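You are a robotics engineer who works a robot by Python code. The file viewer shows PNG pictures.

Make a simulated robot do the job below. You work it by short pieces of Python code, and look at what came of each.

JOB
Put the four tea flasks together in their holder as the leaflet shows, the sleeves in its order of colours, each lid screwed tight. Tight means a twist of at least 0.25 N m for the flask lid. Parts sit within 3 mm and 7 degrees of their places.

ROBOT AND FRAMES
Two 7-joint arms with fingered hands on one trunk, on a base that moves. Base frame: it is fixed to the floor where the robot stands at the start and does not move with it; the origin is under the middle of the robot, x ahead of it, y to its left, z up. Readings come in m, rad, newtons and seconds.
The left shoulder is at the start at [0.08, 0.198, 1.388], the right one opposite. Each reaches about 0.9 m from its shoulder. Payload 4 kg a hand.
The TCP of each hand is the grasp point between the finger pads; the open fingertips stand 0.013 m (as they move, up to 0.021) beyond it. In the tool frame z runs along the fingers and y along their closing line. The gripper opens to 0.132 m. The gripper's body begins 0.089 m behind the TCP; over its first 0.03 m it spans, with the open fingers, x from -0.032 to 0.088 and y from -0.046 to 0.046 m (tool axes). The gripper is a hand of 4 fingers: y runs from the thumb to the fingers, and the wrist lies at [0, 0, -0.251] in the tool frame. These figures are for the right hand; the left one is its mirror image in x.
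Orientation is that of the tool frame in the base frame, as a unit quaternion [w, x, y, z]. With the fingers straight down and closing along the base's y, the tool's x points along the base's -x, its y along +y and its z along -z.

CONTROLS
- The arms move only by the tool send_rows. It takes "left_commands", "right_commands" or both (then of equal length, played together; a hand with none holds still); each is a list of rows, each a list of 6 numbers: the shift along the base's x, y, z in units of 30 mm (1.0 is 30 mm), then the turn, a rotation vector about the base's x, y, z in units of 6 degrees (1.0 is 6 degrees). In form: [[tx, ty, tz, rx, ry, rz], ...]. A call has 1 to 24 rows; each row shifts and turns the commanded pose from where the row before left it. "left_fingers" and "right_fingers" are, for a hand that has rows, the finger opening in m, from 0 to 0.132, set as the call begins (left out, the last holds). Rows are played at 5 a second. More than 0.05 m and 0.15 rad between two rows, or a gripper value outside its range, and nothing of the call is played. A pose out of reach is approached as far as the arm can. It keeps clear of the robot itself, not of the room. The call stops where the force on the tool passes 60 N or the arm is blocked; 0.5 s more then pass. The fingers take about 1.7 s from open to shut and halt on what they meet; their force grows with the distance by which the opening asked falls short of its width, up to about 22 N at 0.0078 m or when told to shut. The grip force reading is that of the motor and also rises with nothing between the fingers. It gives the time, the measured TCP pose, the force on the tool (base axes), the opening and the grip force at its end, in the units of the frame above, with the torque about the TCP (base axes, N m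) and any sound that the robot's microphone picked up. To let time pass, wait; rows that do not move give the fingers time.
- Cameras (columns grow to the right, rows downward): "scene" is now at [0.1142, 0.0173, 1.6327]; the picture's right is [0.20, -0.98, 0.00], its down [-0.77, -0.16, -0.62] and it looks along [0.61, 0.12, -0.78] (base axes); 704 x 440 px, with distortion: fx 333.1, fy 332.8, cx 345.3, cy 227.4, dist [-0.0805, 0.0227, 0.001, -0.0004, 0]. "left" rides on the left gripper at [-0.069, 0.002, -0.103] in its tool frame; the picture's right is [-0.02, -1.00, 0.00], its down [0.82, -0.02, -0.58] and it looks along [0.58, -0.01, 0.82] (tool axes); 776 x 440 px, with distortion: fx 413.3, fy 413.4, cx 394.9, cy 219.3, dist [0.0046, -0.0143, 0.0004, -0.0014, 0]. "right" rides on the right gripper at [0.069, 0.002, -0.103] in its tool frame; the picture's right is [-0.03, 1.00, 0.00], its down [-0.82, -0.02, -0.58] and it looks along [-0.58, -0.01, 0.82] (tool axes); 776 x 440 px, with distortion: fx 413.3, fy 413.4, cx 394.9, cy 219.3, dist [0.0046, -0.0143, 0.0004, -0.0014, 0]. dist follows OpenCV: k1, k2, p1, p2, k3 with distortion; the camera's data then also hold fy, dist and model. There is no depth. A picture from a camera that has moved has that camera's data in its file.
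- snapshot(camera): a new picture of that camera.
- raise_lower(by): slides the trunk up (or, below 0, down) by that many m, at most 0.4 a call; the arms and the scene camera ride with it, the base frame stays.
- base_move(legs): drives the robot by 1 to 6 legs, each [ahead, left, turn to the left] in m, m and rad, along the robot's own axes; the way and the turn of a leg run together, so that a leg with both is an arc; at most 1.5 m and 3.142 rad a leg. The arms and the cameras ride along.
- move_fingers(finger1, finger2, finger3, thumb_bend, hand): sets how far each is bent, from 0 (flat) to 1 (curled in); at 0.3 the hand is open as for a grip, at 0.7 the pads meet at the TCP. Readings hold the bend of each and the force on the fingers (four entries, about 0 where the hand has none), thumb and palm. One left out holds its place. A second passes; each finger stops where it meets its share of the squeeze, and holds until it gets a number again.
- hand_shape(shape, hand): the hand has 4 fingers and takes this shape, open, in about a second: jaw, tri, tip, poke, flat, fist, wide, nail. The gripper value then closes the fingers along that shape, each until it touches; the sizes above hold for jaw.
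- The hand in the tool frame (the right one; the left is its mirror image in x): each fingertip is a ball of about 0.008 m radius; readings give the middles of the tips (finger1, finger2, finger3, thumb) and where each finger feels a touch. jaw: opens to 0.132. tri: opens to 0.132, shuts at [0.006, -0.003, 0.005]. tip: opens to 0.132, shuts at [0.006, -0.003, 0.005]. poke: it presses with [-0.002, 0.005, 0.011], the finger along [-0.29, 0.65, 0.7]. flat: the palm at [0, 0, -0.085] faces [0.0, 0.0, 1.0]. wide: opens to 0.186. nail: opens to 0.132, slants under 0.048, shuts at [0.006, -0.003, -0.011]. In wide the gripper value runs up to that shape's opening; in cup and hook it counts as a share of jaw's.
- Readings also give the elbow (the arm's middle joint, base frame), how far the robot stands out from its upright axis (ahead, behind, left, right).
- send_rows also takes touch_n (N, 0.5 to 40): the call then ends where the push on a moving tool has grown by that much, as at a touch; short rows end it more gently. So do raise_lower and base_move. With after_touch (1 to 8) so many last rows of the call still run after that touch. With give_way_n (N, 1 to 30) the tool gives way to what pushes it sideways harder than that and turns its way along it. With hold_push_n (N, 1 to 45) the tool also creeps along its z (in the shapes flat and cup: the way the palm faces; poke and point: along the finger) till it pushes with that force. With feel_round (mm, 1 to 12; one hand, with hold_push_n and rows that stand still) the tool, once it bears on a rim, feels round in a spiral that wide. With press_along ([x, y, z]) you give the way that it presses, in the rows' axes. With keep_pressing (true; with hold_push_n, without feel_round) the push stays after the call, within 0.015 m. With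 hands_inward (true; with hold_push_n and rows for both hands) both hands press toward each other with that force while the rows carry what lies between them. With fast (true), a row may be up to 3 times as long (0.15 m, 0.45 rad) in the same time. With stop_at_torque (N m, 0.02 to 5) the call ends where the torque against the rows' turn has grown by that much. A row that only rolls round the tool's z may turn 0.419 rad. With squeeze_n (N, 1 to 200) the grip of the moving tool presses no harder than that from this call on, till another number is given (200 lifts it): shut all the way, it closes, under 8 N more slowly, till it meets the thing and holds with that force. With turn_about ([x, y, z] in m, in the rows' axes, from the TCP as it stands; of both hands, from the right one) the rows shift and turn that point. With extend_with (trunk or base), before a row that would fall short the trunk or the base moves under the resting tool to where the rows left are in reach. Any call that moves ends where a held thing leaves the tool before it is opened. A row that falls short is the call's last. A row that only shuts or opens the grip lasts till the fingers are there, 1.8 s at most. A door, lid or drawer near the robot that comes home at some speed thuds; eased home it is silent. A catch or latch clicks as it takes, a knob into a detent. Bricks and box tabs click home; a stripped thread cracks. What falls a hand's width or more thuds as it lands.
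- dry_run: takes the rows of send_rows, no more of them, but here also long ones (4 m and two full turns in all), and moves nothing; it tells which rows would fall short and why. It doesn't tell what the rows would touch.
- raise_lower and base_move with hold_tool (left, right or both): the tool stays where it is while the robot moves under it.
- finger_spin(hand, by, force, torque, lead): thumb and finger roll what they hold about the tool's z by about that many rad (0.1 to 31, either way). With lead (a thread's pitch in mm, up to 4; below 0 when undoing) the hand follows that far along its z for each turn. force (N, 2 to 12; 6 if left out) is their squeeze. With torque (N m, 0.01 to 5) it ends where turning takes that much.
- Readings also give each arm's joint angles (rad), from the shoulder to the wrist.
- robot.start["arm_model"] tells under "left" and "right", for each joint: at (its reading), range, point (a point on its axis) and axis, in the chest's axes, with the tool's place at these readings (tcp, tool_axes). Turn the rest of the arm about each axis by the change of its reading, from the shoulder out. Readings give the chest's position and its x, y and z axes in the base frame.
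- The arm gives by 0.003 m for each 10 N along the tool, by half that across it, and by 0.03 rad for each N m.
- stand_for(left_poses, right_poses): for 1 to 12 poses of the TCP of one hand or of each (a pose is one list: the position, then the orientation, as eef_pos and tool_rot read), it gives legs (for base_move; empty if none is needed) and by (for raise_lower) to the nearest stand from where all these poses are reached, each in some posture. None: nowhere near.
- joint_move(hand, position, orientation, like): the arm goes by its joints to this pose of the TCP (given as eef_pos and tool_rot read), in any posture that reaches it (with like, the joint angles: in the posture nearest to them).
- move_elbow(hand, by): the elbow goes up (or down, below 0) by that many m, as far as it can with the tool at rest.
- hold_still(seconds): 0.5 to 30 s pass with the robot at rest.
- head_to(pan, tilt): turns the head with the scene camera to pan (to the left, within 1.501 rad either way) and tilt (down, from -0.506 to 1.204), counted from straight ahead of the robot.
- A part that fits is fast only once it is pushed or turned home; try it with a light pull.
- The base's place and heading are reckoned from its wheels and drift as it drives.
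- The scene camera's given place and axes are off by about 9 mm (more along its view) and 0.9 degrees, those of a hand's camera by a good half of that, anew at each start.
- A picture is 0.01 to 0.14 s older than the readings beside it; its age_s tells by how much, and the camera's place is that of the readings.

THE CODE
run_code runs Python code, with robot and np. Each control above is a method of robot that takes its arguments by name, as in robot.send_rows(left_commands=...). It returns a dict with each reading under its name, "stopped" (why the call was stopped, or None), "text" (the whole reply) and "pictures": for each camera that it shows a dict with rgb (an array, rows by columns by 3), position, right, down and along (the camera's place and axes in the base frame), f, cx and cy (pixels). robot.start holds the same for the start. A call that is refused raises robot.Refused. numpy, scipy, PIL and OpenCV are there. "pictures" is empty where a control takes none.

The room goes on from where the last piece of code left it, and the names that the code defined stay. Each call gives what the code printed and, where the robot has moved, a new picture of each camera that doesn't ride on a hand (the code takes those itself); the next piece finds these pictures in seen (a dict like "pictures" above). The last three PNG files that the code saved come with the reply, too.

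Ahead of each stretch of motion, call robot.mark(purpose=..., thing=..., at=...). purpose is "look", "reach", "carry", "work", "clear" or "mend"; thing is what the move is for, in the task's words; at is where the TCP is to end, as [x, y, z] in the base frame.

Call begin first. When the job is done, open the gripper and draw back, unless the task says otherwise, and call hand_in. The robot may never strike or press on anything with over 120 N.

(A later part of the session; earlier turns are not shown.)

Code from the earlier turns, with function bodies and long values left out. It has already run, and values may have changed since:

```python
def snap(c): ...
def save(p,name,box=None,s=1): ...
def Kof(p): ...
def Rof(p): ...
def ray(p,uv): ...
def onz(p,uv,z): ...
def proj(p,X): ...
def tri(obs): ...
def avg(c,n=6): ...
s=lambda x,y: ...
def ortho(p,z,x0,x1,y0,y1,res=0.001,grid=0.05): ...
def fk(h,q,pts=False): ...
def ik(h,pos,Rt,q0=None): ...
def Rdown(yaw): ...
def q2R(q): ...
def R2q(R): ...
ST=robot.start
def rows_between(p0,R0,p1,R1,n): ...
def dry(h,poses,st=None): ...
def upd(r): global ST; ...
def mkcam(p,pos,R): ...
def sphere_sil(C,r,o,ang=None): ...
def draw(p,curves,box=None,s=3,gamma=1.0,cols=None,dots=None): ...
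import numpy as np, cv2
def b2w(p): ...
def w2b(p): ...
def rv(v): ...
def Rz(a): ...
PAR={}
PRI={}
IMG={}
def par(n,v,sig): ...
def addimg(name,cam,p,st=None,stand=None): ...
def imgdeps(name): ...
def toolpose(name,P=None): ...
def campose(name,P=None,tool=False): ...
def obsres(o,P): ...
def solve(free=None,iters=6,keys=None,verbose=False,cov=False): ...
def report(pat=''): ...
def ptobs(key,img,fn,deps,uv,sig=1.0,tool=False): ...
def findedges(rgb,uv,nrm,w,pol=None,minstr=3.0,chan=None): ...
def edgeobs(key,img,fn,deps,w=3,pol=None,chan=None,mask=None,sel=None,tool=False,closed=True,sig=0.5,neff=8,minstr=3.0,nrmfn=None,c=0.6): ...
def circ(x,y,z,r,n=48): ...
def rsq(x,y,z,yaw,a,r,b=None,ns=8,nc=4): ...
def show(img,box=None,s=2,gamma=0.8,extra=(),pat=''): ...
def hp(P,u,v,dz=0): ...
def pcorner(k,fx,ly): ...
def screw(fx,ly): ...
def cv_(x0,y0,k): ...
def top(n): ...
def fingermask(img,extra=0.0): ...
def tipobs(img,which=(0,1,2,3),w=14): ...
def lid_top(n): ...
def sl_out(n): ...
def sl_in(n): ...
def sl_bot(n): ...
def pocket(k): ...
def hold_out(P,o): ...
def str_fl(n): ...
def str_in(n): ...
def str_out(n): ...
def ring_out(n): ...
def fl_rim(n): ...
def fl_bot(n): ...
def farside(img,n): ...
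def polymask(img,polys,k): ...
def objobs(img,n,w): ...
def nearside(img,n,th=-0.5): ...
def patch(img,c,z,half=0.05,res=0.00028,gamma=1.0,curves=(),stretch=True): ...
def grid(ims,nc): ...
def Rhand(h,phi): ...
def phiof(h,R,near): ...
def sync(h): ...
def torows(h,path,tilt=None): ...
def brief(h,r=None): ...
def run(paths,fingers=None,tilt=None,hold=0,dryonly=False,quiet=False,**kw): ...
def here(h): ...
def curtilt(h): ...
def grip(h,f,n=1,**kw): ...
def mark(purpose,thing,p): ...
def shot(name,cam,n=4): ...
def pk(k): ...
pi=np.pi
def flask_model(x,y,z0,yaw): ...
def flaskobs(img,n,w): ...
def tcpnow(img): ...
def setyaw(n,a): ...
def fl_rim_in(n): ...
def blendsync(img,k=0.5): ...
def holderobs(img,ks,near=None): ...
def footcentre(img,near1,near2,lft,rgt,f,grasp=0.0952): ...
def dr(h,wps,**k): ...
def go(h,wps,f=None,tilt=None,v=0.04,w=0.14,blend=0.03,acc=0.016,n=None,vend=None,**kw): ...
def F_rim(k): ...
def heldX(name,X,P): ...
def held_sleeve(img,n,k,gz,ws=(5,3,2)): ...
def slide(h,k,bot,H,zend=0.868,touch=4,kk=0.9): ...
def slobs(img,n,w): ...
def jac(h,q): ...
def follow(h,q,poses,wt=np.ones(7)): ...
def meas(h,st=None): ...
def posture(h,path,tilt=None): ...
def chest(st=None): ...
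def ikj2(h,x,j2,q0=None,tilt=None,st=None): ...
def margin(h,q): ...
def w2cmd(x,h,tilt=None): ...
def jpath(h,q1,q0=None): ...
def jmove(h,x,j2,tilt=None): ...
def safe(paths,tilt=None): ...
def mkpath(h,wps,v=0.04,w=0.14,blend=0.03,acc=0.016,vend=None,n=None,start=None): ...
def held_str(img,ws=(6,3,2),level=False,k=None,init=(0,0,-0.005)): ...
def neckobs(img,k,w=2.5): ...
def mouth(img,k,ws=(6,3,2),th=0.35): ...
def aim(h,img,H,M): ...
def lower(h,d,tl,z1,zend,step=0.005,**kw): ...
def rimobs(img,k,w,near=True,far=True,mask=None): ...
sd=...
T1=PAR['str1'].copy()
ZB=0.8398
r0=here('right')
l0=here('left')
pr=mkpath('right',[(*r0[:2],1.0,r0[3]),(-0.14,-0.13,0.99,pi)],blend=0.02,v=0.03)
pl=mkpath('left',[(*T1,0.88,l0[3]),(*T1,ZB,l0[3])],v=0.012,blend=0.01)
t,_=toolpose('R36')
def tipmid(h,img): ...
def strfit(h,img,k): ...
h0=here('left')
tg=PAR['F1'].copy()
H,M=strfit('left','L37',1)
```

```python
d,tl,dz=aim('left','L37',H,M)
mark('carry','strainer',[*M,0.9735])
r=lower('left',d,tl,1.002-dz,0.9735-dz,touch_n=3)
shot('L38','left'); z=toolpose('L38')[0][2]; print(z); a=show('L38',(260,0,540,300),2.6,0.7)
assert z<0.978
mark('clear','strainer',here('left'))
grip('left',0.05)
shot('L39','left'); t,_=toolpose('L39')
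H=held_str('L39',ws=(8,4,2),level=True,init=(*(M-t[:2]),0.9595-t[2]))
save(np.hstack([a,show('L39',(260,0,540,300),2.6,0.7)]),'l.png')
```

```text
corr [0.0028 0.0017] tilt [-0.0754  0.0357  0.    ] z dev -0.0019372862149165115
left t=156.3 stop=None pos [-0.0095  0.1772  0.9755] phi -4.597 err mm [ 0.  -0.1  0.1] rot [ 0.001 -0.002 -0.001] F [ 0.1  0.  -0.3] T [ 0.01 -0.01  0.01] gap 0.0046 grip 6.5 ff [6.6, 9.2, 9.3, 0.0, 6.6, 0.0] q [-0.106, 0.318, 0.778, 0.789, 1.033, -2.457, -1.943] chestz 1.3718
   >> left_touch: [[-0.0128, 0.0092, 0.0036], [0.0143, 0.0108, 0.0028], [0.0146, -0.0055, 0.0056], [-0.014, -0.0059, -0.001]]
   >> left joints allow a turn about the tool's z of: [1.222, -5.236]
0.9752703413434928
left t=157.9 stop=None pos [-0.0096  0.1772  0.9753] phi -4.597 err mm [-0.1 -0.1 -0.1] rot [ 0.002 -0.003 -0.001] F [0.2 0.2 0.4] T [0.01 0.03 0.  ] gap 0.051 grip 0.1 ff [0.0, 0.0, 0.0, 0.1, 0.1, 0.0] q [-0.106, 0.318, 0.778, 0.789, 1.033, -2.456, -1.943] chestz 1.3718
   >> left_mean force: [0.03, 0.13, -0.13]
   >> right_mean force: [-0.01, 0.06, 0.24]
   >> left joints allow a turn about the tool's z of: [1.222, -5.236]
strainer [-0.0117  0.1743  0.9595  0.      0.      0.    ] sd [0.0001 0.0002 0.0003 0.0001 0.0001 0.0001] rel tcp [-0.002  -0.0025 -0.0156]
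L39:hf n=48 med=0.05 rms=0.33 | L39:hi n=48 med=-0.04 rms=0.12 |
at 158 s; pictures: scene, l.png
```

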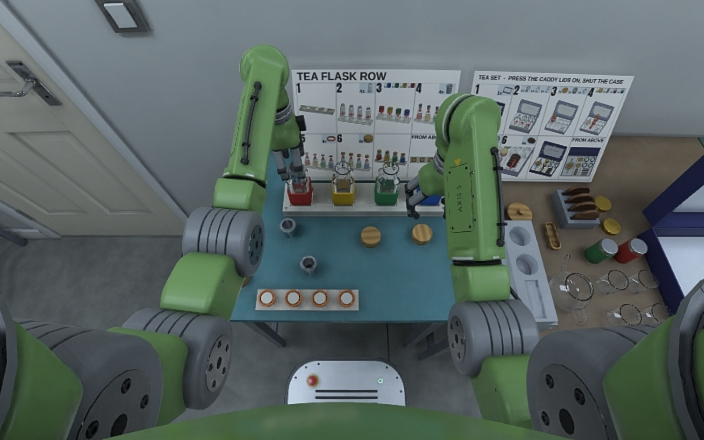

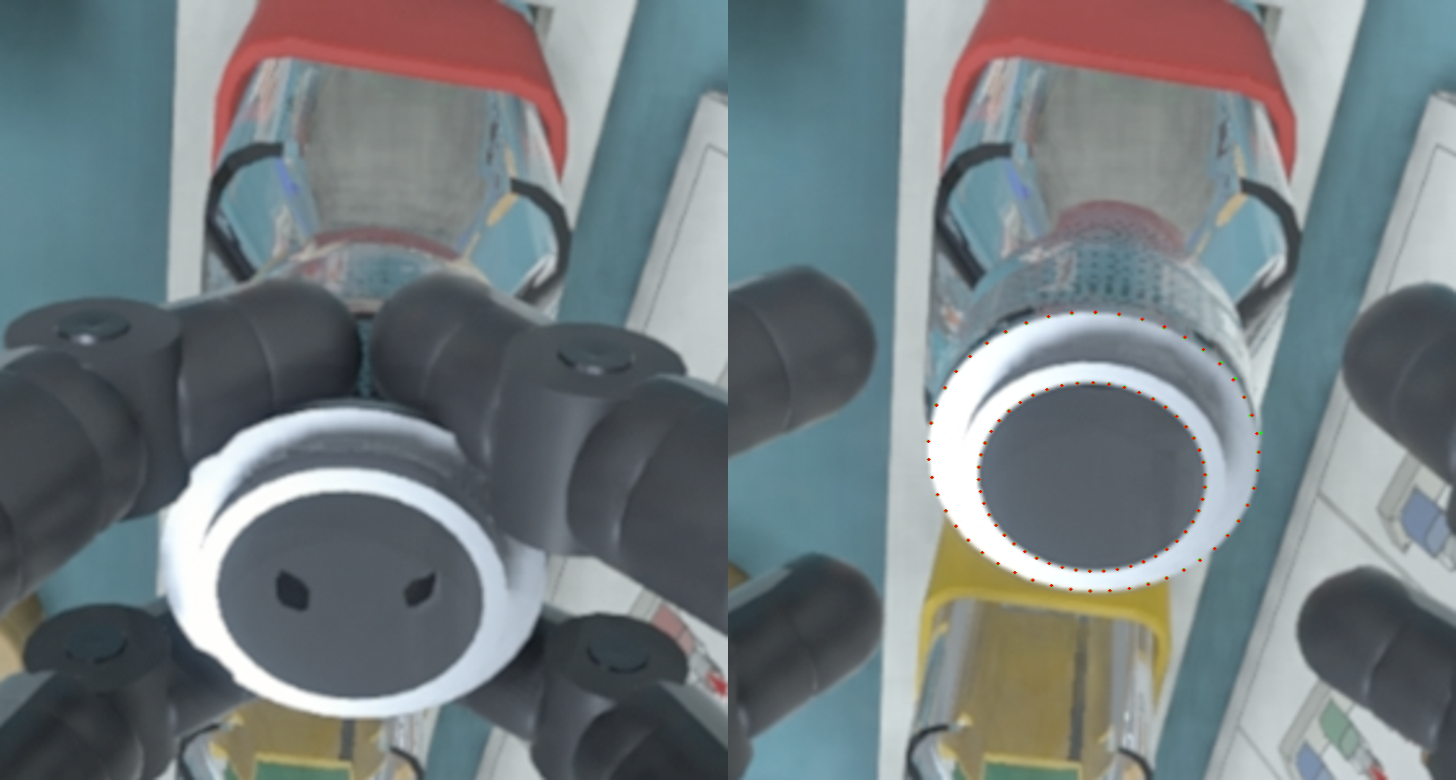

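```python
SEAT={4:np.array([-0.0117,-0.170]),1:H[:2].copy()}
h0=here('left'); T2=PAR['str2'].copy(); ph=-3.25
mark('reach','strainer',[*T2,0.885])
go('left',[(*h0[:2],1.0,h0[3]),(T2[0]-0.002,T2[1],0.995,ph-0.1),(*T2,0.93,ph),(*T2,0.885,ph)],blend=[0.015,0.025,0.02])
shot('L40','left')
for w in (4,2): objobs('L40','str2',w); sd=solve(free=['str2','n_L40'],iters=2)
report('L40'); blendsync('L40',0.8); T2=PAR['str2'].copy(); print(T2)
mark('reach','strainer',[*T2,ZB])
go('left',[(*T2,0.872,ph),(*T2,ZB+0.001,ph)],v=0.015,blend=0.01)
grip('left',0.010,squeeze_n=7)
shot('L41','left'); blendsync('L41',0.5); print(ST['left_fingertips'])
save(show('L41',(220,0,580,300),4,0.7),'l.png')
```

```text
left t=162.7 stop=None pos [-0.109   0.2052  0.8856] phi -3.252 err mm [-0.2  1.3  0.6] rot [-0.     0.002 -0.002] F [ 0.4 -0.4  0.4] T [ 0.   -0.03  0.03] gap 0.0504 grip 0.0 ff [0.0, 0.0, 0.0, 0.0, 0.0, 0.0] q [-0.115, -0.276, 1.148, 0.841, 0.73, -2.122, -0.834] chestz 1.372
   >> left joints allow a turn about the tool's z of: [2.269, -4.014]
L40:str2f n=48 med=0.01 rms=0.17 | L40:str2i n=48 med=-0.24 rms=0.30 | 
tcp [-0.1088  0.2042  0.8854] dev mm [0.1 0.3 0.4]
[-0.1089  0.2039]
left t=163.8 stop=None pos [-0.1091  0.2039  0.8394] phi -3.252 err mm [-0.3 -0.  -1.4] rot [-0.     0.004 -0.002] F [-0.3  0.6 -0.1] T [ 0.01  0.   -0.02] gap 0.0504 grip 0.0 ff [0.0, 0.0, 0.0, 0.0, 0.0, 0.0] q [-0.115, -0.23, 1.025, 0.829, 0.656, -1.988, -0.908] chestz 1.3681
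   >> left joints allow a turn about the tool's z of: [2.094, -4.014]
left t=165.5 stop=None pos [-0.1089  0.2039  0.8399] phi -3.252 err mm [-0.1 -0.  -0.9] rot [ 0.     0.    -0.002] F [ 0.  -0.9  0.2] T [-0.03 -0.01  0.  ] gap 0.0117 grip 6.1 ff [5.8, 5.4, 6.3, 0.0, 5.6, 0.0] q [-0.117, -0.232, 1.025, 0.833, 0.654, -1.988, -0.908] chestz 1.3681
   >> left_mean force: [-0.27, 0.01, 0.01]
   >> left_touch: [[-0.0145, 0.0068, 0.0033], [0.0144, 0.0103, 0.0008], [0.0141, -0.008, 0.0041], [-0.0151, -0.0113, -0.0016]]
   >> right_mean force: [0.04, -0.07, -0.08]
   >> left joints allow a turn about the tool's z of: [2.094, -4.014]
tcp [-0.1089  0.2044  0.8401] dev mm [-0.   0.4 -0.7]
[[-0.0182, 0.0111, 0.003], [0.0178, 0.0121, 0.0035], [0.0182, -0.0111, 0.0044], [-0.0196, -0.0117, 0.0042]]
at 166 s; pictures: scene, l.png
```

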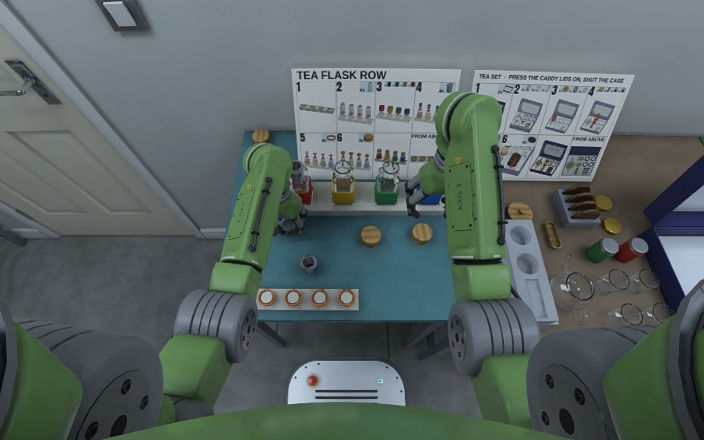

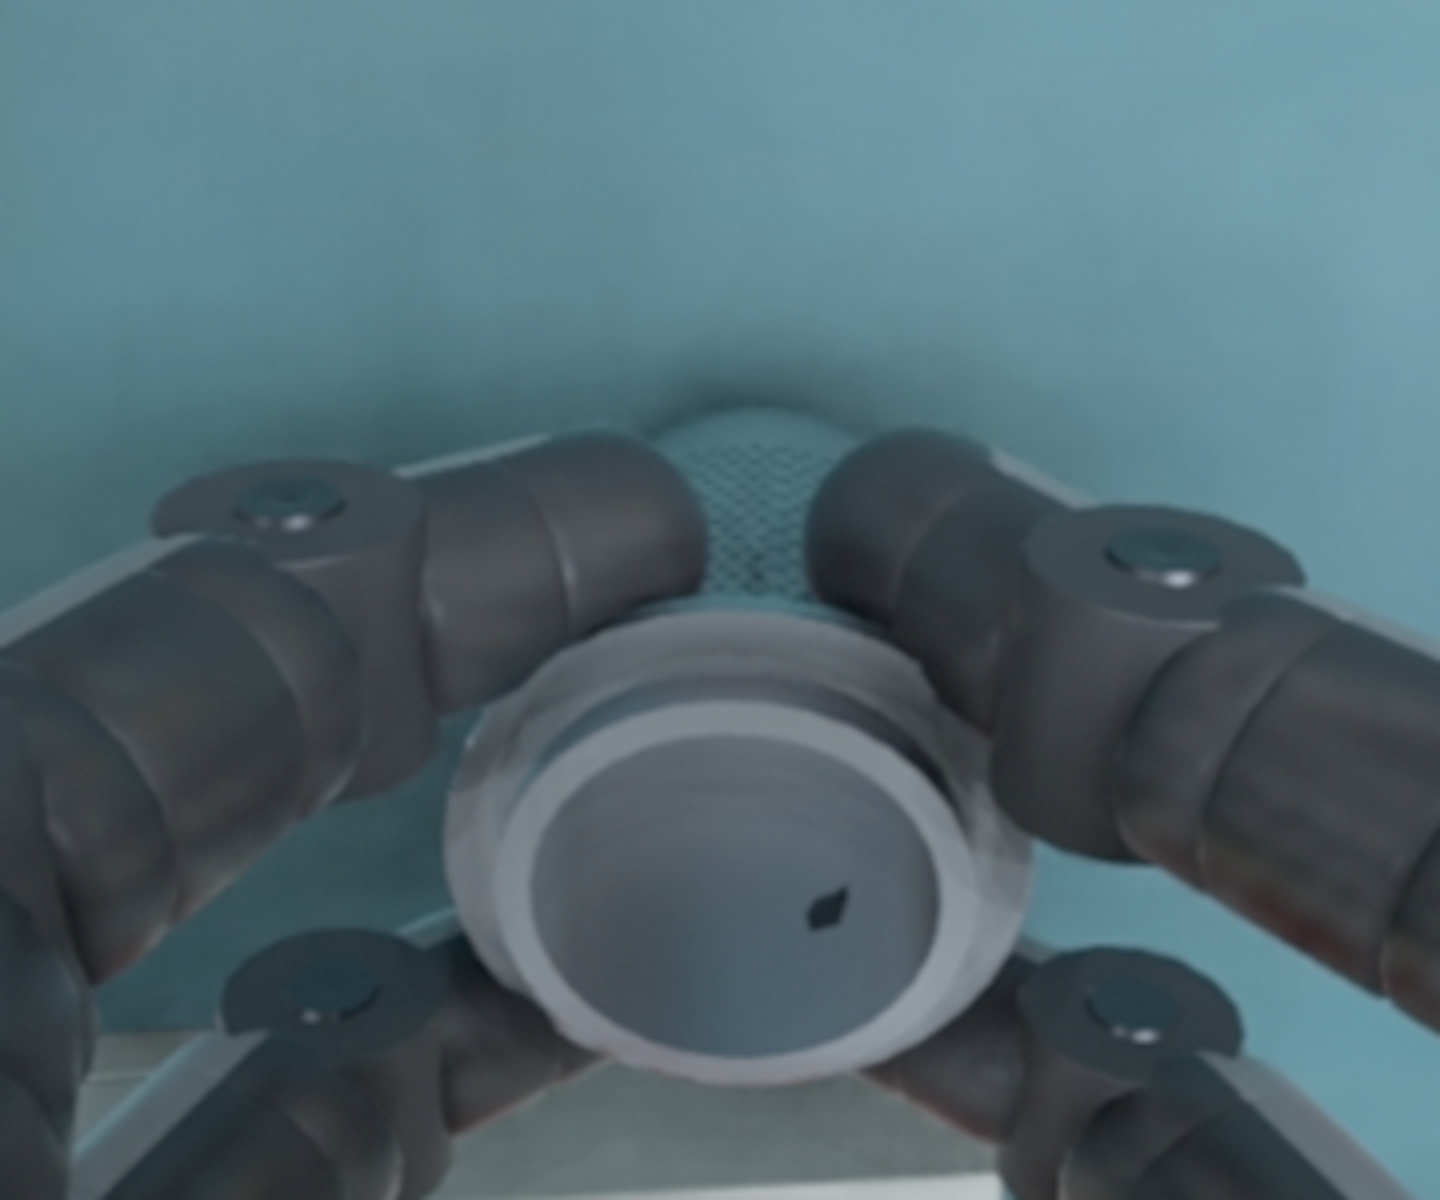

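```python
h0=here('left'); tg=PAR['F2'].copy()
mark('carry','strainer',[*tg,1.008])
go('left',[(*h0[:2],1.025,h0[3]),(*tg,1.025,h0[3]),(*tg,1.008,h0[3])],blend=[0.05,0.01])
shot('L42','left'); H,M=strfit('left','L42',2)
save(show('L42',(220,0,580,300),4,0.7),'l.png')
```

```text
left t=169.8 stop=None pos [-0.0115  0.0594  1.0069] phi -3.252 err mm [ 0.8 -0.5 -1.1] rot [ 0.     0.    -0.001] F [ 0.9 -0.4  0.4] T [0.06 0.02 0.03] gap 0.0124 grip 7.7 ff [6.4, 5.6, 6.7, 0.0, 5.6, 0.1] q [-0.361, 0.393, 1.035, 0.375, 0.817, -2.265, -0.499] chestz 1.3682
   >> left_touch: [[-0.014, 0.0065, 0.0031], [0.0138, 0.0099, 0.001], [0.0138, -0.0073, 0.0045], [-0.0137, -0.0103, 0.0002]]
   >> left joints allow a turn about the tool's z of: [2.793, -3.491]
strainer [-0.012   0.058   1.0163  0.      0.063   0.0484] sd [0.0001 0.0001 0.0002 0.0001 0.0042 0.0025] rel tcp [ 0.0003 -0.001   0.009 ]
L42:hf n=44 med=0.31 rms=0.85 | L42:hi n=48 med=-0.19 rms=0.35 | L42:hb n=12 med=-0.12 rms=0.49 | 
mouth [-0.0119  0.0607] [0.0001 0.0001] model [-0.0123  0.0599]
L42:mo n=26 med=-0.07 rms=0.79 | L42:mi n=20 med=-0.02 rms=0.43 | 
bottom [-0.0142  0.0609  0.9712]
at 170 s; pictures: scene, l.png
```

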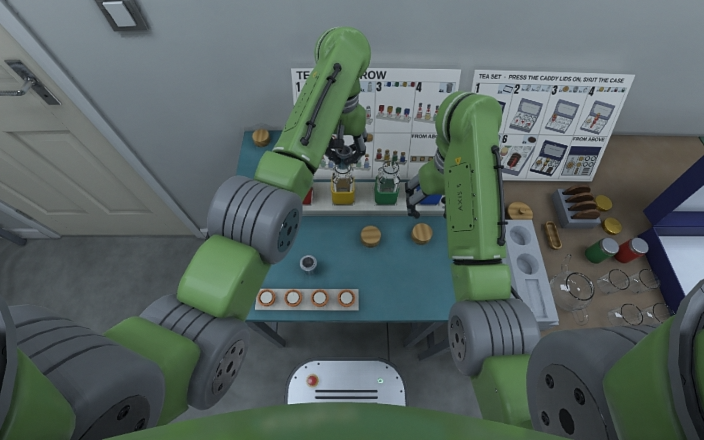

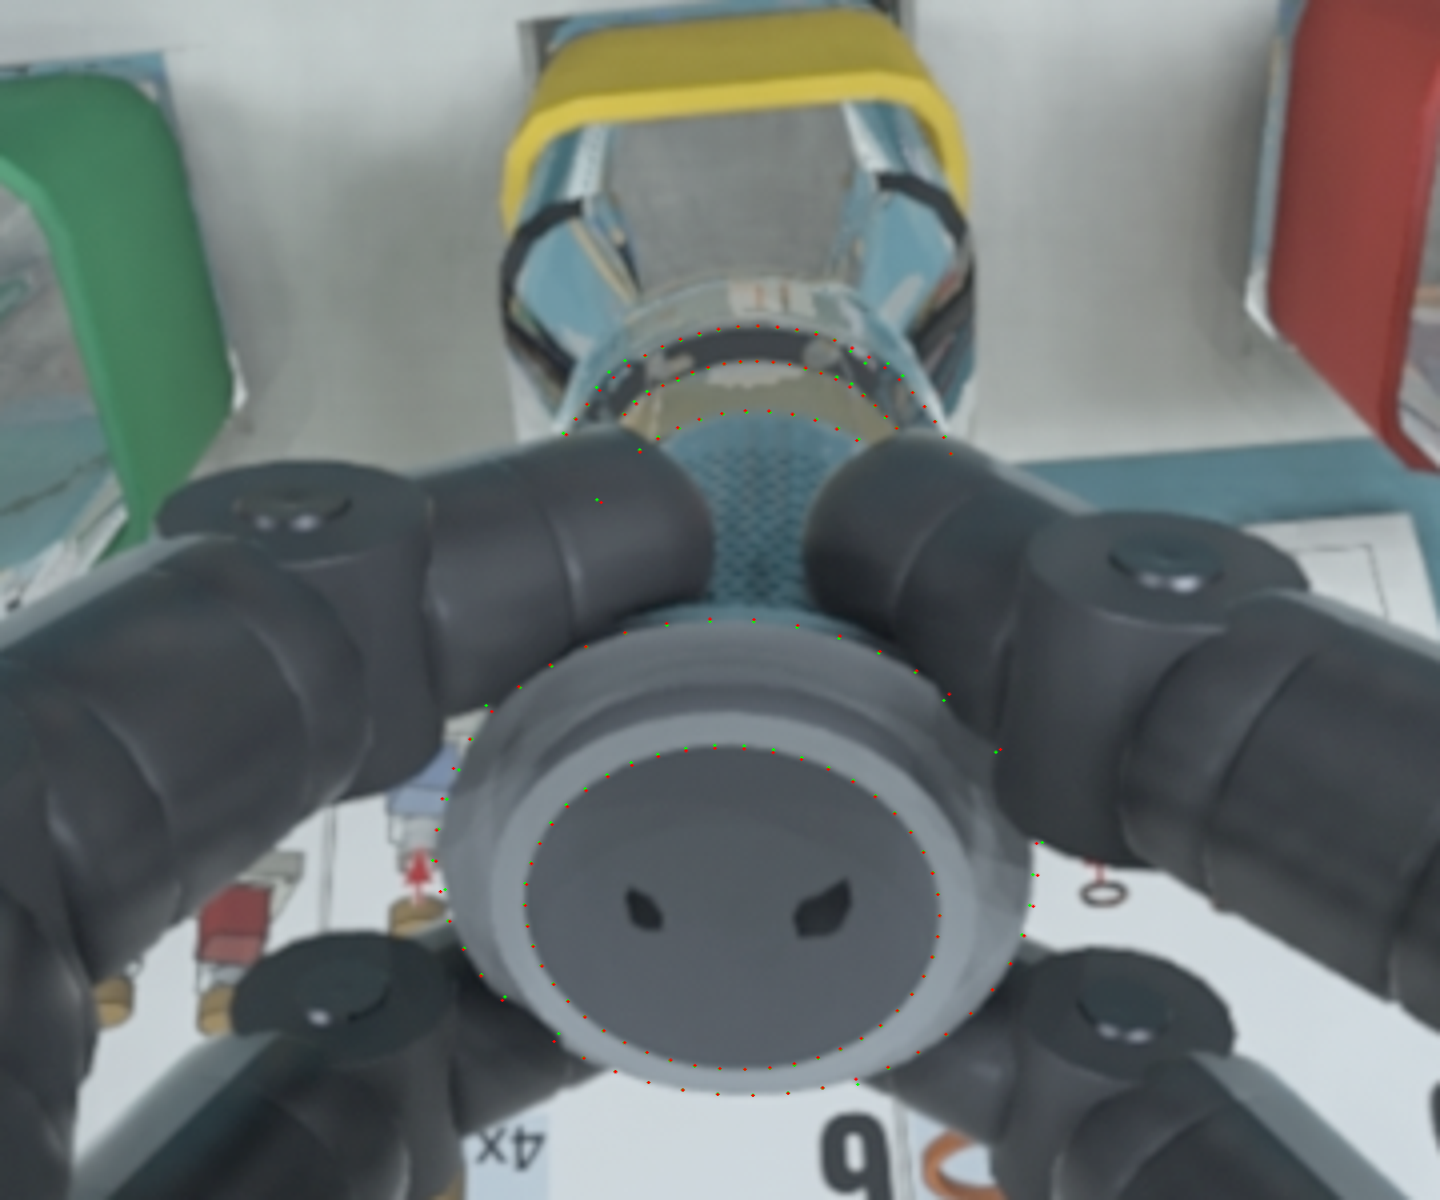

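```python
def insert_str(h,img,H,M,n1,n2):
    d,tl,dz=aim(h,img,H,M)
    mark('carry','strainer',[*M,0.9735])
    r=lower(h,d,tl,1.002-dz,0.9735-dz,touch_n=3)
    shot(n1,h); z=toolpose(n1)[0][2]; print(z); a=show(n1,(260,0,540,300),2.6,0.7)
    assert z<0.978
    mark('clear','strainer',here(h))
    grip(h,0.05)
    shot(n2,h); t,_=toolpose(n2)
    H=held_str(n2,ws=(8,4,2),level=True,init=(*(M-t[:2]),0.9595-t[2]))
    save(np.hstack([a,show(n2,(260,0,540,300),2.6,0.7)]),'l.png'); return H[:2].copy()
SEAT[2]=insert_str('left','L42',H,M,'L43','L44')
```

```text
corr [0.0006 0.0021] tilt [-0.063  -0.0484  0.    ] z dev -0.0007377842999096718
left t=172.1 stop=None pos [-0.0118  0.0628  0.9735] phi -3.251 err mm [-0.1  0.8 -0.7] rot [ 0.006 -0.001 -0.001] F [-0.1 -1.2  0.2] T [ 0.    0.05 -0.04] gap 0.0124 grip 7.0 ff [6.8, 5.7, 6.4, 0.1, 5.9, 0.0] q [-0.337, 0.281, 1.016, 0.487, 0.773, -2.129, -0.602] chestz 1.3682
   >> left_touch: [[-0.0135, 0.0071, 0.0032], [0.0139, 0.0089, 0.0017], [0.014, -0.0068, 0.0044], [-0.0143, -0.0104, -0.0006]]
   >> left joints allow a turn about the tool's z of: [2.618, -3.665]
0.9732980172198122
left t=173.5 stop=None pos [-0.0121  0.0634  0.9735] phi -3.251 err mm [-0.4  1.4 -0.7] rot [ 0.006 -0.001 -0.001] F [-0.2  0.5  0.1] T [-0.04 -0.01  0.01] gap 0.0494 grip 0.0 ff [0.0, 0.1, 0.0, 0.1, 0.0, 0.0] q [-0.337, 0.283, 1.014, 0.487, 0.771, -2.126, -0.604] chestz 1.3682
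   >> left_mean force: [-0.33, -0.38, -0.08]
   >> right_mean force: [-0.08, 0.15, -0.07]
   >> left joints allow a turn about the tool's z of: [2.618, -3.665]
strainer [-0.0122  0.0607  0.9597  0.      0.      0.    ] sd [0.0002 0.0001 0.0003 0.0001 0.0001 0.0001] rel tcp [-0.0004 -0.002  -0.0134]
L44:hf n=47 med=0.23 rms=0.92 | L44:hi n=48 med=-0.09 rms=0.19 |
at 174 s; pictures: scene, l.png
```

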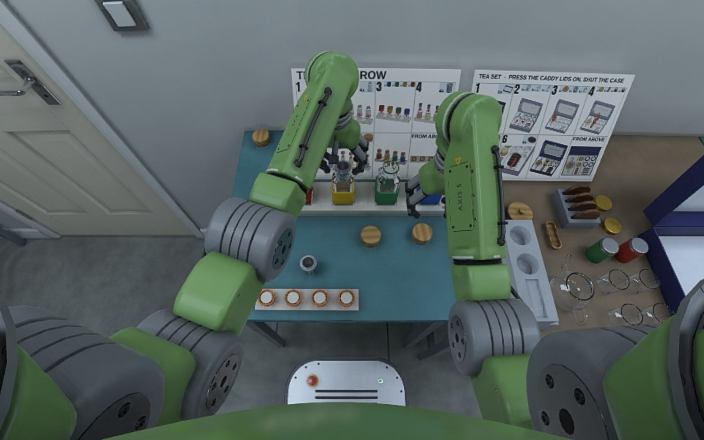

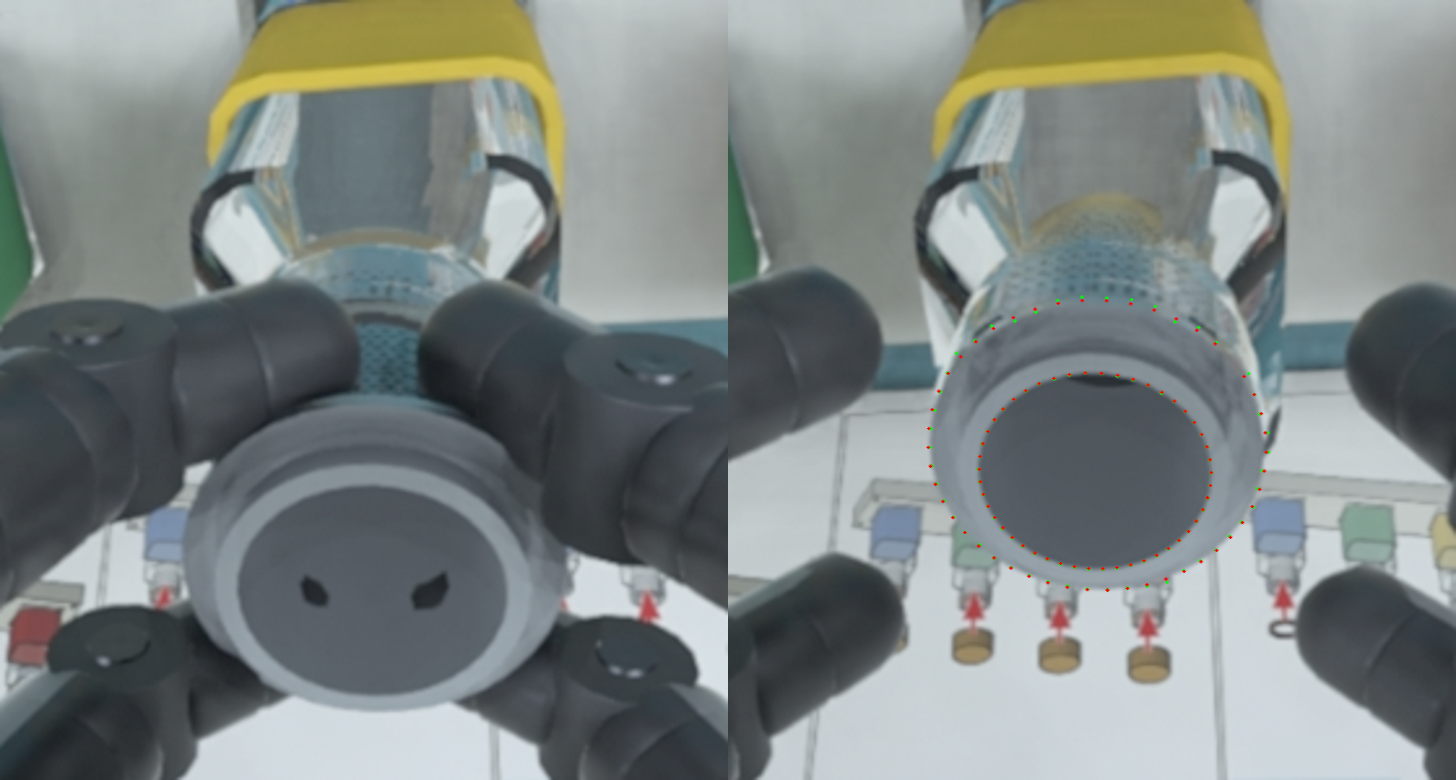

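```python
h0=here('left'); T3=PAR['str3'].copy(); sync('right')
pl=mkpath('left',[(*h0[:2],1.0,h0[3]),(-0.11,0.31,0.995,-pi)],blend=0.02)
pr=mkpath('right',[(T3[0]+0.005,T3[1]-0.015,0.94,pi+0.3),(*T3,0.885,pi+0.3)],blend=0.04,n=len(pl)+2)
pr=np.vstack([np.tile(here('right'),(2,1)),pr])
safe({'left':pl,'right':pr}); print(posture('left',pl)[1],posture('right',pr)[1],len(pl),len(pr))
mark('reach','strainer',[*T3,0.885])
r=run({'left':pl,'right':pr}); assert not r['stopped']
shot('R45','right'); shot('S45','scene')
for w in (4,2): objobs('R45','str3',w); sd=solve(free=['str3','n_R45'],iters=2)
report('R45'); blendsync('R45',0.8); T3=PAR['str3'].copy(); print(T3); ph=pi+0.3
mark('reach','strainer',[*T3,ZB])
go('right',[(*T3,0.872,ph),(*T3,ZB+0.0005,ph)],v=0.015,blend=0.01)
grip('right',0.010,squeeze_n=7)
shot('R46','right'); blendsync('R46',0.5); print(ST['right_fingertips'])
save(show('R46',(220,0,580,300),4,0.7),'r.png'); save(show('R45',None,2,0.7),'l.png')
```

```text
0.02380786730798327 0.0038869214599340854 12 16
left t=177.8 stop=None pos [-0.1093  0.3111  0.9949] phi -3.140 err mm [ 0.7  1.1 -0.1] rot [ 0.    -0.002  0.002] F [ 0.   0.4 -0.5] T [-0.    0.03 -0.03] gap 0.0497 grip 0.0 ff [0.0, 0.0, 0.1, 0.1, 0.0, 0.0] q [0.14, -0.311, 1.438, 0.817, 1.0, -2.524, -0.705] chestz 1.3681
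   >> left joints allow a turn about the tool's z of: [2.443, -3.84]
   >> right joints allow a turn about the tool's z of: [1.92, -4.363]
right t=177.8 stop=None pos [-0.2115  0.1445  0.8849] phi 3.438 err mm [ 2.1 -0.3 -0.1] rot [-0.     0.002 -0.004] F [ 0.1  0.8 -1.2] T [ 0.01 -0.01  0.01] gap 0.0503 grip 0.1 ff [0.1, 0.0, 0.0, 0.0, 0.1, 0.1] q [-0.752, -0.161, 0.923, 1.031, 2.337, 2.246, 1.22] chestz 1.3681
   >> left joints allow a turn about the tool's z of: [2.443, -3.84]
   >> right joints allow a turn about the tool's z of: [1.92, -4.363]
R45:str3f n=48 med=0.24 rms=0.36 | R45:str3i n=48 med=-0.21 rms=0.26 | 
tcp [-0.2121  0.1449  0.8852] dev mm [1.5 0.1 0.2]
[-0.2135  0.1448]
right t=179.0 stop=None pos [-0.2139  0.1452  0.8393] phi 3.438 err mm [-0.4  0.4 -1. ] rot [-0.     0.002 -0.004] F [ 0.9 -0.6 -0.8] T [ 0.01  0.   -0.04] gap 0.0503 grip 0.0 ff [0.0, 0.0, 0.1, 0.0, 0.0, 0.0] q [-0.754, -0.124, 0.789, 1.028, 2.433, 2.089, 1.316] chestz 1.3681
   >> right joints allow a turn about the tool's z of: [1.745, -4.363]
right t=180.4 stop=None pos [-0.214   0.145   0.8393] phi 3.438 err mm [-0.4  0.2 -1. ] rot [-0.     0.002 -0.004] F [-0.5 -0.7 -0.2] T [ 0.01 -0.03  0.02] gap 0.0125 grip 6.7 ff [4.9, 5.6, 4.3, 0.0, 5.4, 0.0] q [-0.754, -0.126, 0.791, 1.03, 2.433, 2.089, 1.316] chestz 1.3681
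   >> left_mean force: [0.09, 0.05, -0.11]
   >> right_mean force: [-0.04, -0.07, -0.05]
   >> right_touch: [[0.0139, 0.0079, 0.0026], [-0.0134, 0.01, -0.0006], [-0.0146, -0.0083, 0.0019], [0.0138, -0.0113, -0.0019]]
   >> right joints allow a turn about the tool's z of: [1.745, -4.363]
tcp [-0.2142  0.1447  0.8402] dev mm [-0.6 -0.1 -0.1]
[[0.0177, 0.0111, 0.0024], [-0.0175, 0.0111, 0.0031], [-0.0176, -0.0109, 0.0032], [0.0187, -0.0107, 0.0036]]
at 180 s; pictures: scene, r.png, l.png
```

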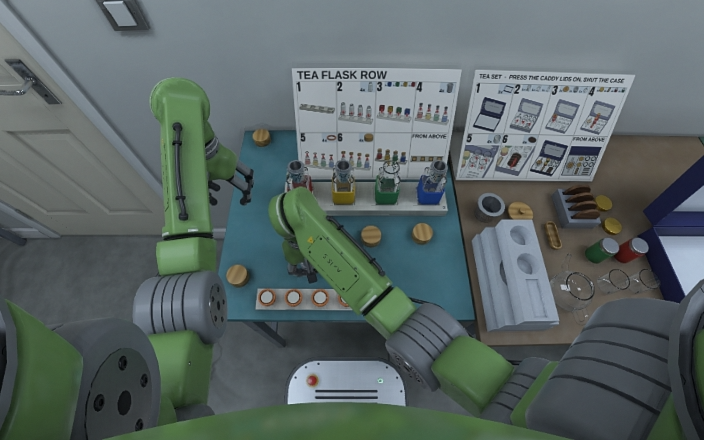

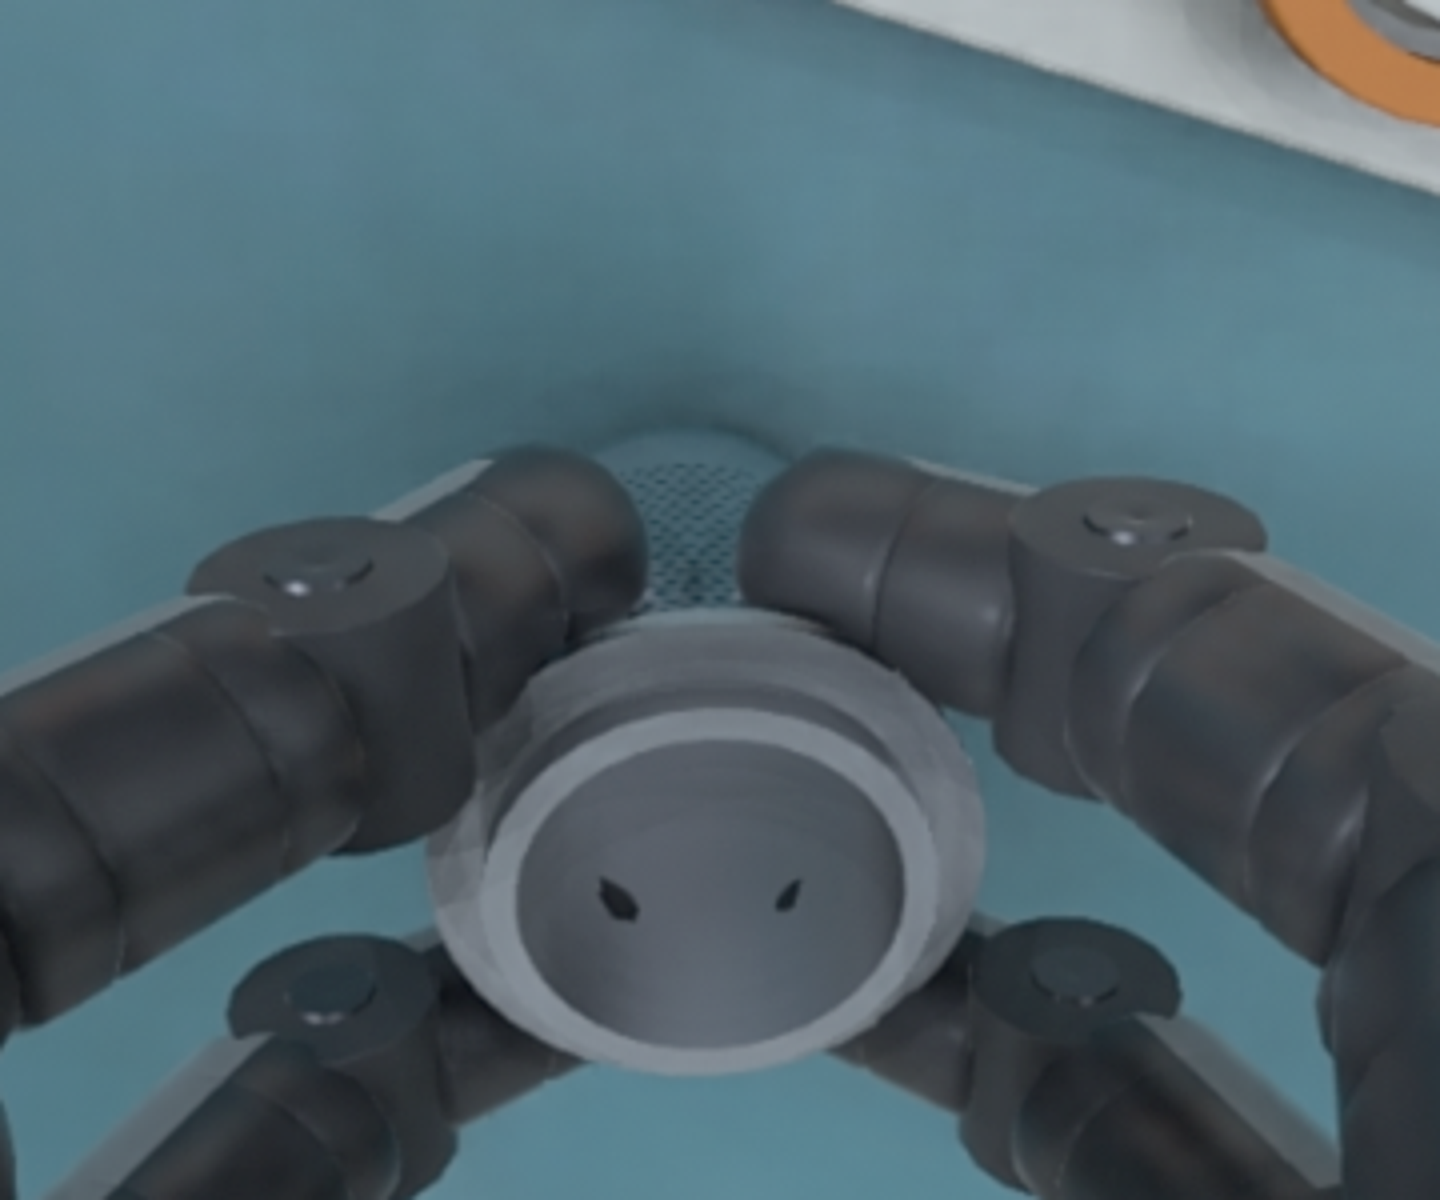

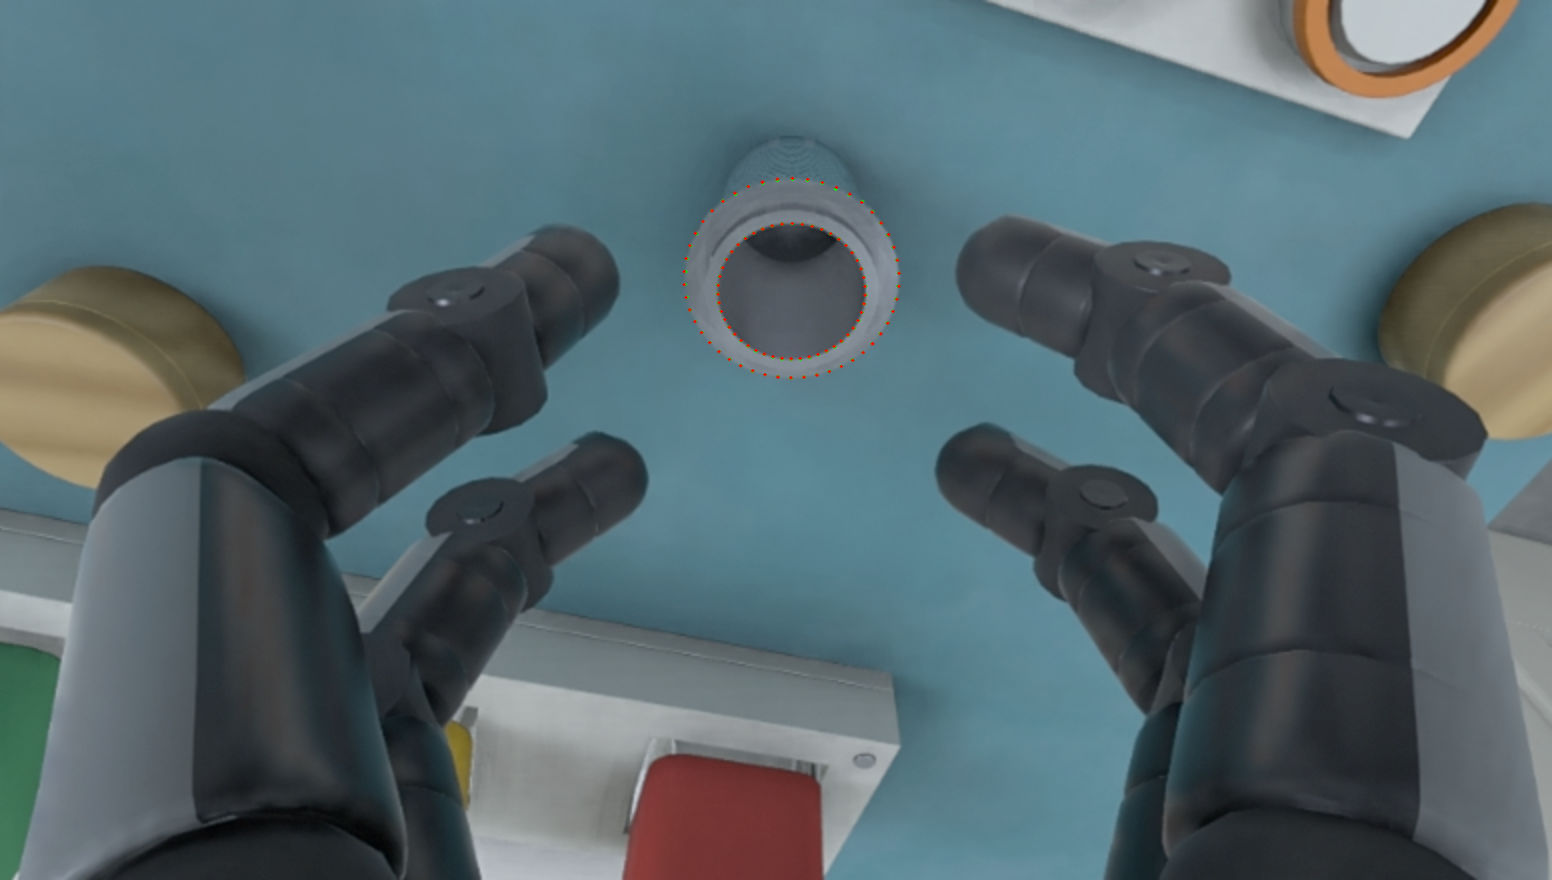

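```python
h0=here('right'); tg=PAR['F3'].copy()
mark('carry','strainer',[*tg,1.008])
go('right',[(*h0[:2],0.91,h0[3]),(-0.09,0.0,1.025,pi+0.05),(*tg,1.025,pi),(*tg,1.008,pi)],blend=[0.04,0.05,0.01])
shot('R47','right'); H,M=strfit('right','R47',3)
save(show('R47',(220,0,580,300),4,0.7),'r.png')
```

```text
right t=184.2 stop=None pos [-0.0123 -0.057   1.0072] phi 3.148 err mm [-0.1 -2.7 -0.8] rot [-0.002  0.002  0.006] F [ 0.6  0.8 -0.9] T [-0.02 -0.05 -0.02] gap 0.0121 grip 6.1 ff [4.6, 4.2, 4.3, 0.1, 4.2, 0.0] q [-0.173, 0.267, 0.991, 0.656, 2.178, 2.47, 0.775] chestz 1.3721
   >> right_touch: [[0.0124, 0.0081, 0.0029], [-0.0134, 0.0099, 0.0005], [-0.0144, -0.0079, 0.0038], [0.0139, -0.0101, -0.0015]]
   >> right joints allow a turn about the tool's z of: [2.443, -4.014]
strainer [-0.0119 -0.0553  1.017   0.     -0.0596  0.0393] sd [0.0002 0.0001 0.0002 0.0001 0.0041 0.0027] rel tcp [0.0006 0.0007 0.0088]
R47:hf n=44 med=0.31 rms=0.65 | R47:hi n=48 med=-0.29 rms=0.40 | R47:hb n=13 med=-0.01 rms=0.76 | 
mouth [-0.0124 -0.0542] [0.0001 0.0001] model [-0.0122 -0.0543]
R47:mo n=27 med=-0.01 rms=0.72 | R47:mi n=21 med=0.02 rms=0.59 | 
bottom [-0.0137 -0.058   0.9719]
at 184 s; pictures: scene, r.png
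```

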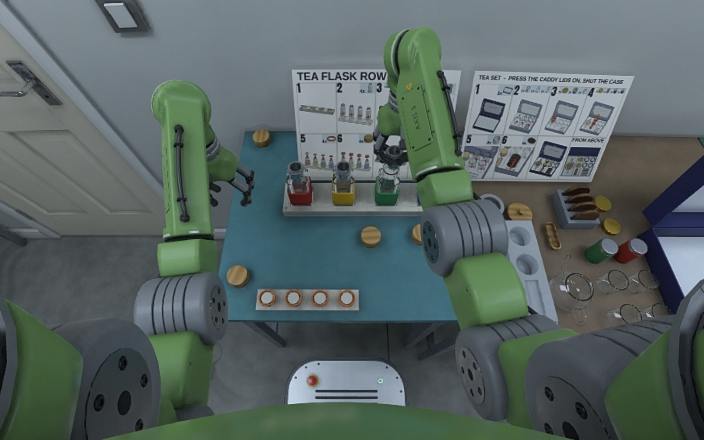

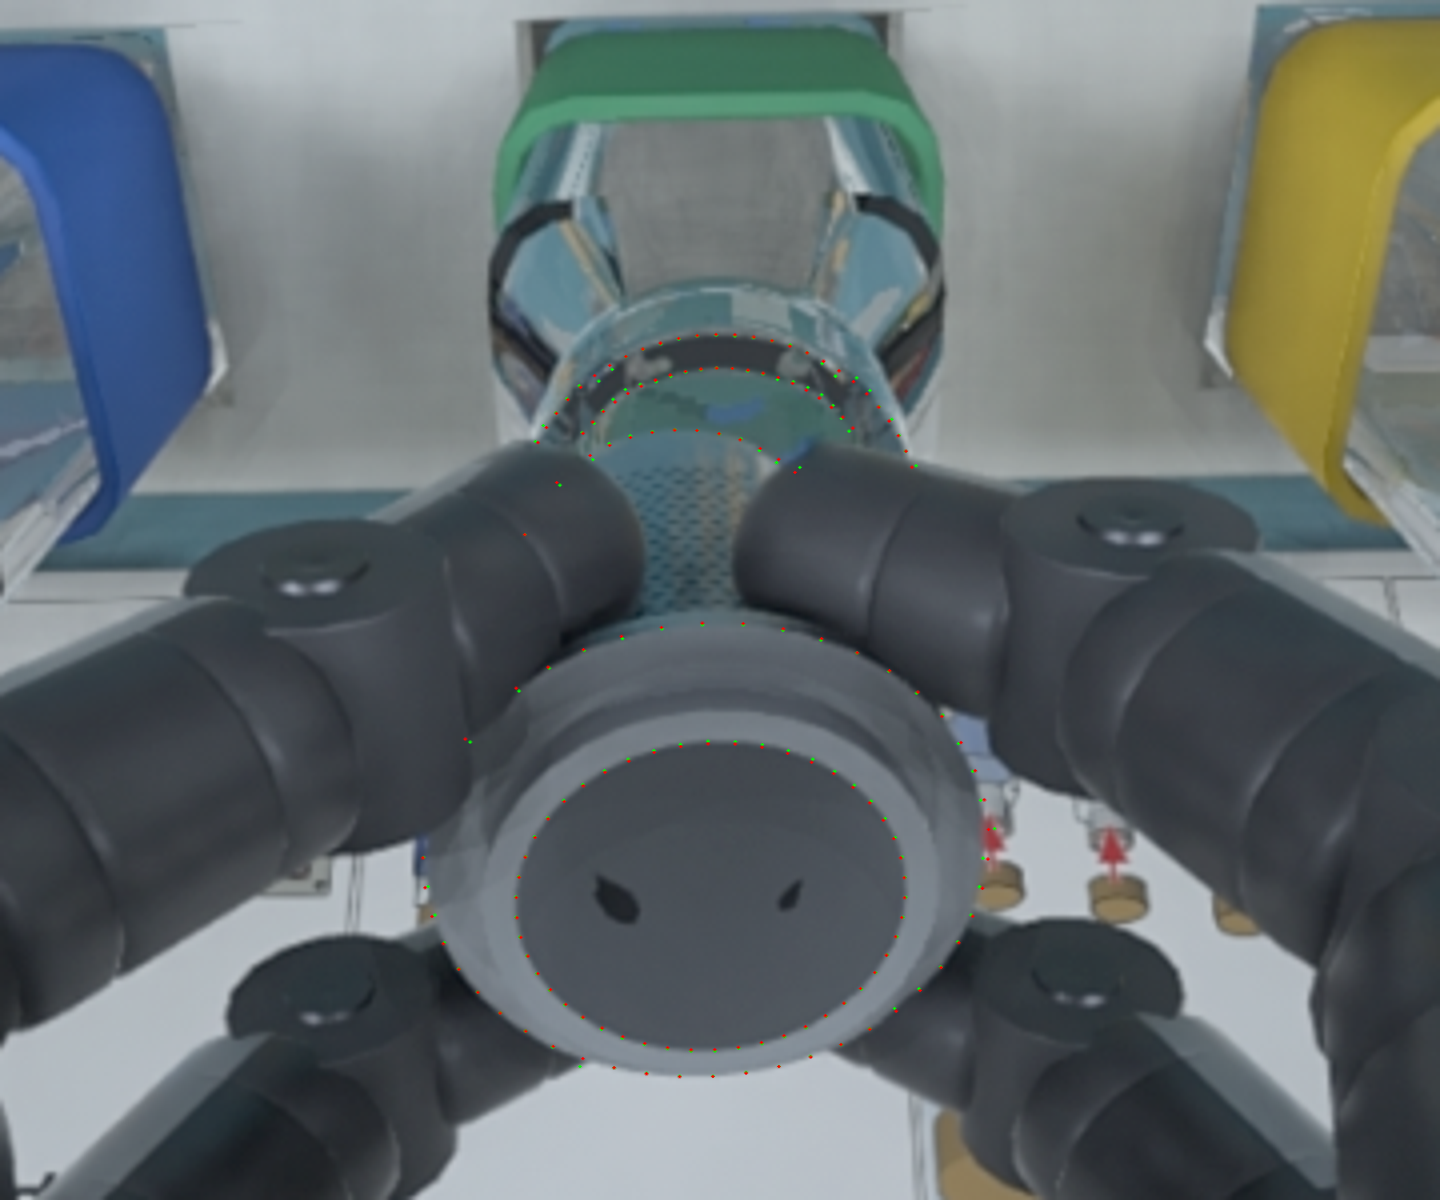

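```python
SEAT[3]=insert_str('right','R47',H,M,'R48','R49')
h0=here('right'); Q4=PAR['ring4'].copy(); ph=pi+0.0
mark('reach','ring',[*Q4,0.86])
go('right',[(*h0[:2],1.0,h0[3]),(-0.20,0.02,0.96,ph),(*Q4,0.89,ph),(*Q4,0.86,ph)],blend=[0.02,0.06,0.015])
shot('R50','right'); shot('S50','scene')
save(show('R50',(230,0,570,250),4.4,0.8,[ring_out('ring4')(PAR,None)]),'r.png')
```

```text
corr [-0.0001  0.0017] tilt [ 0.0596 -0.0393  0.    ] z dev 0.00020296240678274735
right t=186.8 stop=None pos [-0.0118 -0.0532  0.9718] phi 3.142 err mm [ 0.5 -0.5 -1.5] rot [-0.004  0.002  0.002] F [-0.3 -0.5 -0.3] T [-0.    0.01  0.03] gap 0.0127 grip 6.5 ff [4.6, 4.9, 4.7, 0.1, 5.6, 0.0] q [-0.15, 0.213, 0.89, 0.789, 2.327, 2.337, 0.867] chestz 1.3721
   >> right_touch: [[0.0123, 0.008, 0.0028], [-0.0134, 0.0109, -0.0004], [-0.0144, -0.0074, 0.0032], [0.014, -0.01, -0.0012]]
   >> right joints allow a turn about the tool's z of: [2.269, -4.014]
TCP and camera differ [-0.0001  0.0005 -0.0032]
0.9749596407322896
right t=188.2 stop=None pos [-0.0117 -0.0531  0.972 ] phi 3.142 err mm [ 0.6 -0.4 -1.3] rot [-0.004  0.002  0.002] F [-0.2 -0.   0.2] T [-0.02 -0.   -0.02] gap 0.0491 grip 0.1 ff [0.0, 0.0, 0.1, 0.0, 0.1, 0.0] q [-0.15, 0.213, 0.89, 0.789, 2.327, 2.337, 0.867] chestz 1.3721
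   >> left_mean force: [0.05, 0.03, 0.17]
   >> right_mean force: [0.15, 0.07, 0.0]
   >> right joints allow a turn about the tool's z of: [2.269, -4.014]
TCP and camera differ [-0.0002  0.0006 -0.0032]
strainer [-0.0114 -0.0536  0.9616  0.     -0.     -0.    ] sd [0.0002 0.0001 0.0004 0.0001 0.0001 0.0001] rel tcp [ 0.0001  0.0001 -0.0136]
R49:hf n=48 med=0.42 rms=0.91 | R49:hi n=48 med=-0.08 rms=0.14 | 
right t=191.6 stop=None pos [-0.2919  0.0523  0.8601] phi 3.142 err mm [0.2 0.2 0.1] rot [-0.004 -0.002  0.   ] F [ 0.1 -0.9  0.5] T [ 0.02 -0.01 -0.02] gap 0.0497 grip 0.1 ff [0.1, 0.1, 0.1, 0.1, 0.0, 0.0] q [-0.712, -0.541, 0.819, 1.518, 2.327, 2.253, 1.475] chestz 1.3743
   >> right joints allow a turn about the tool's z of: [1.571, -4.712]
at 192 s; pictures: scene, l.png, r.png
```

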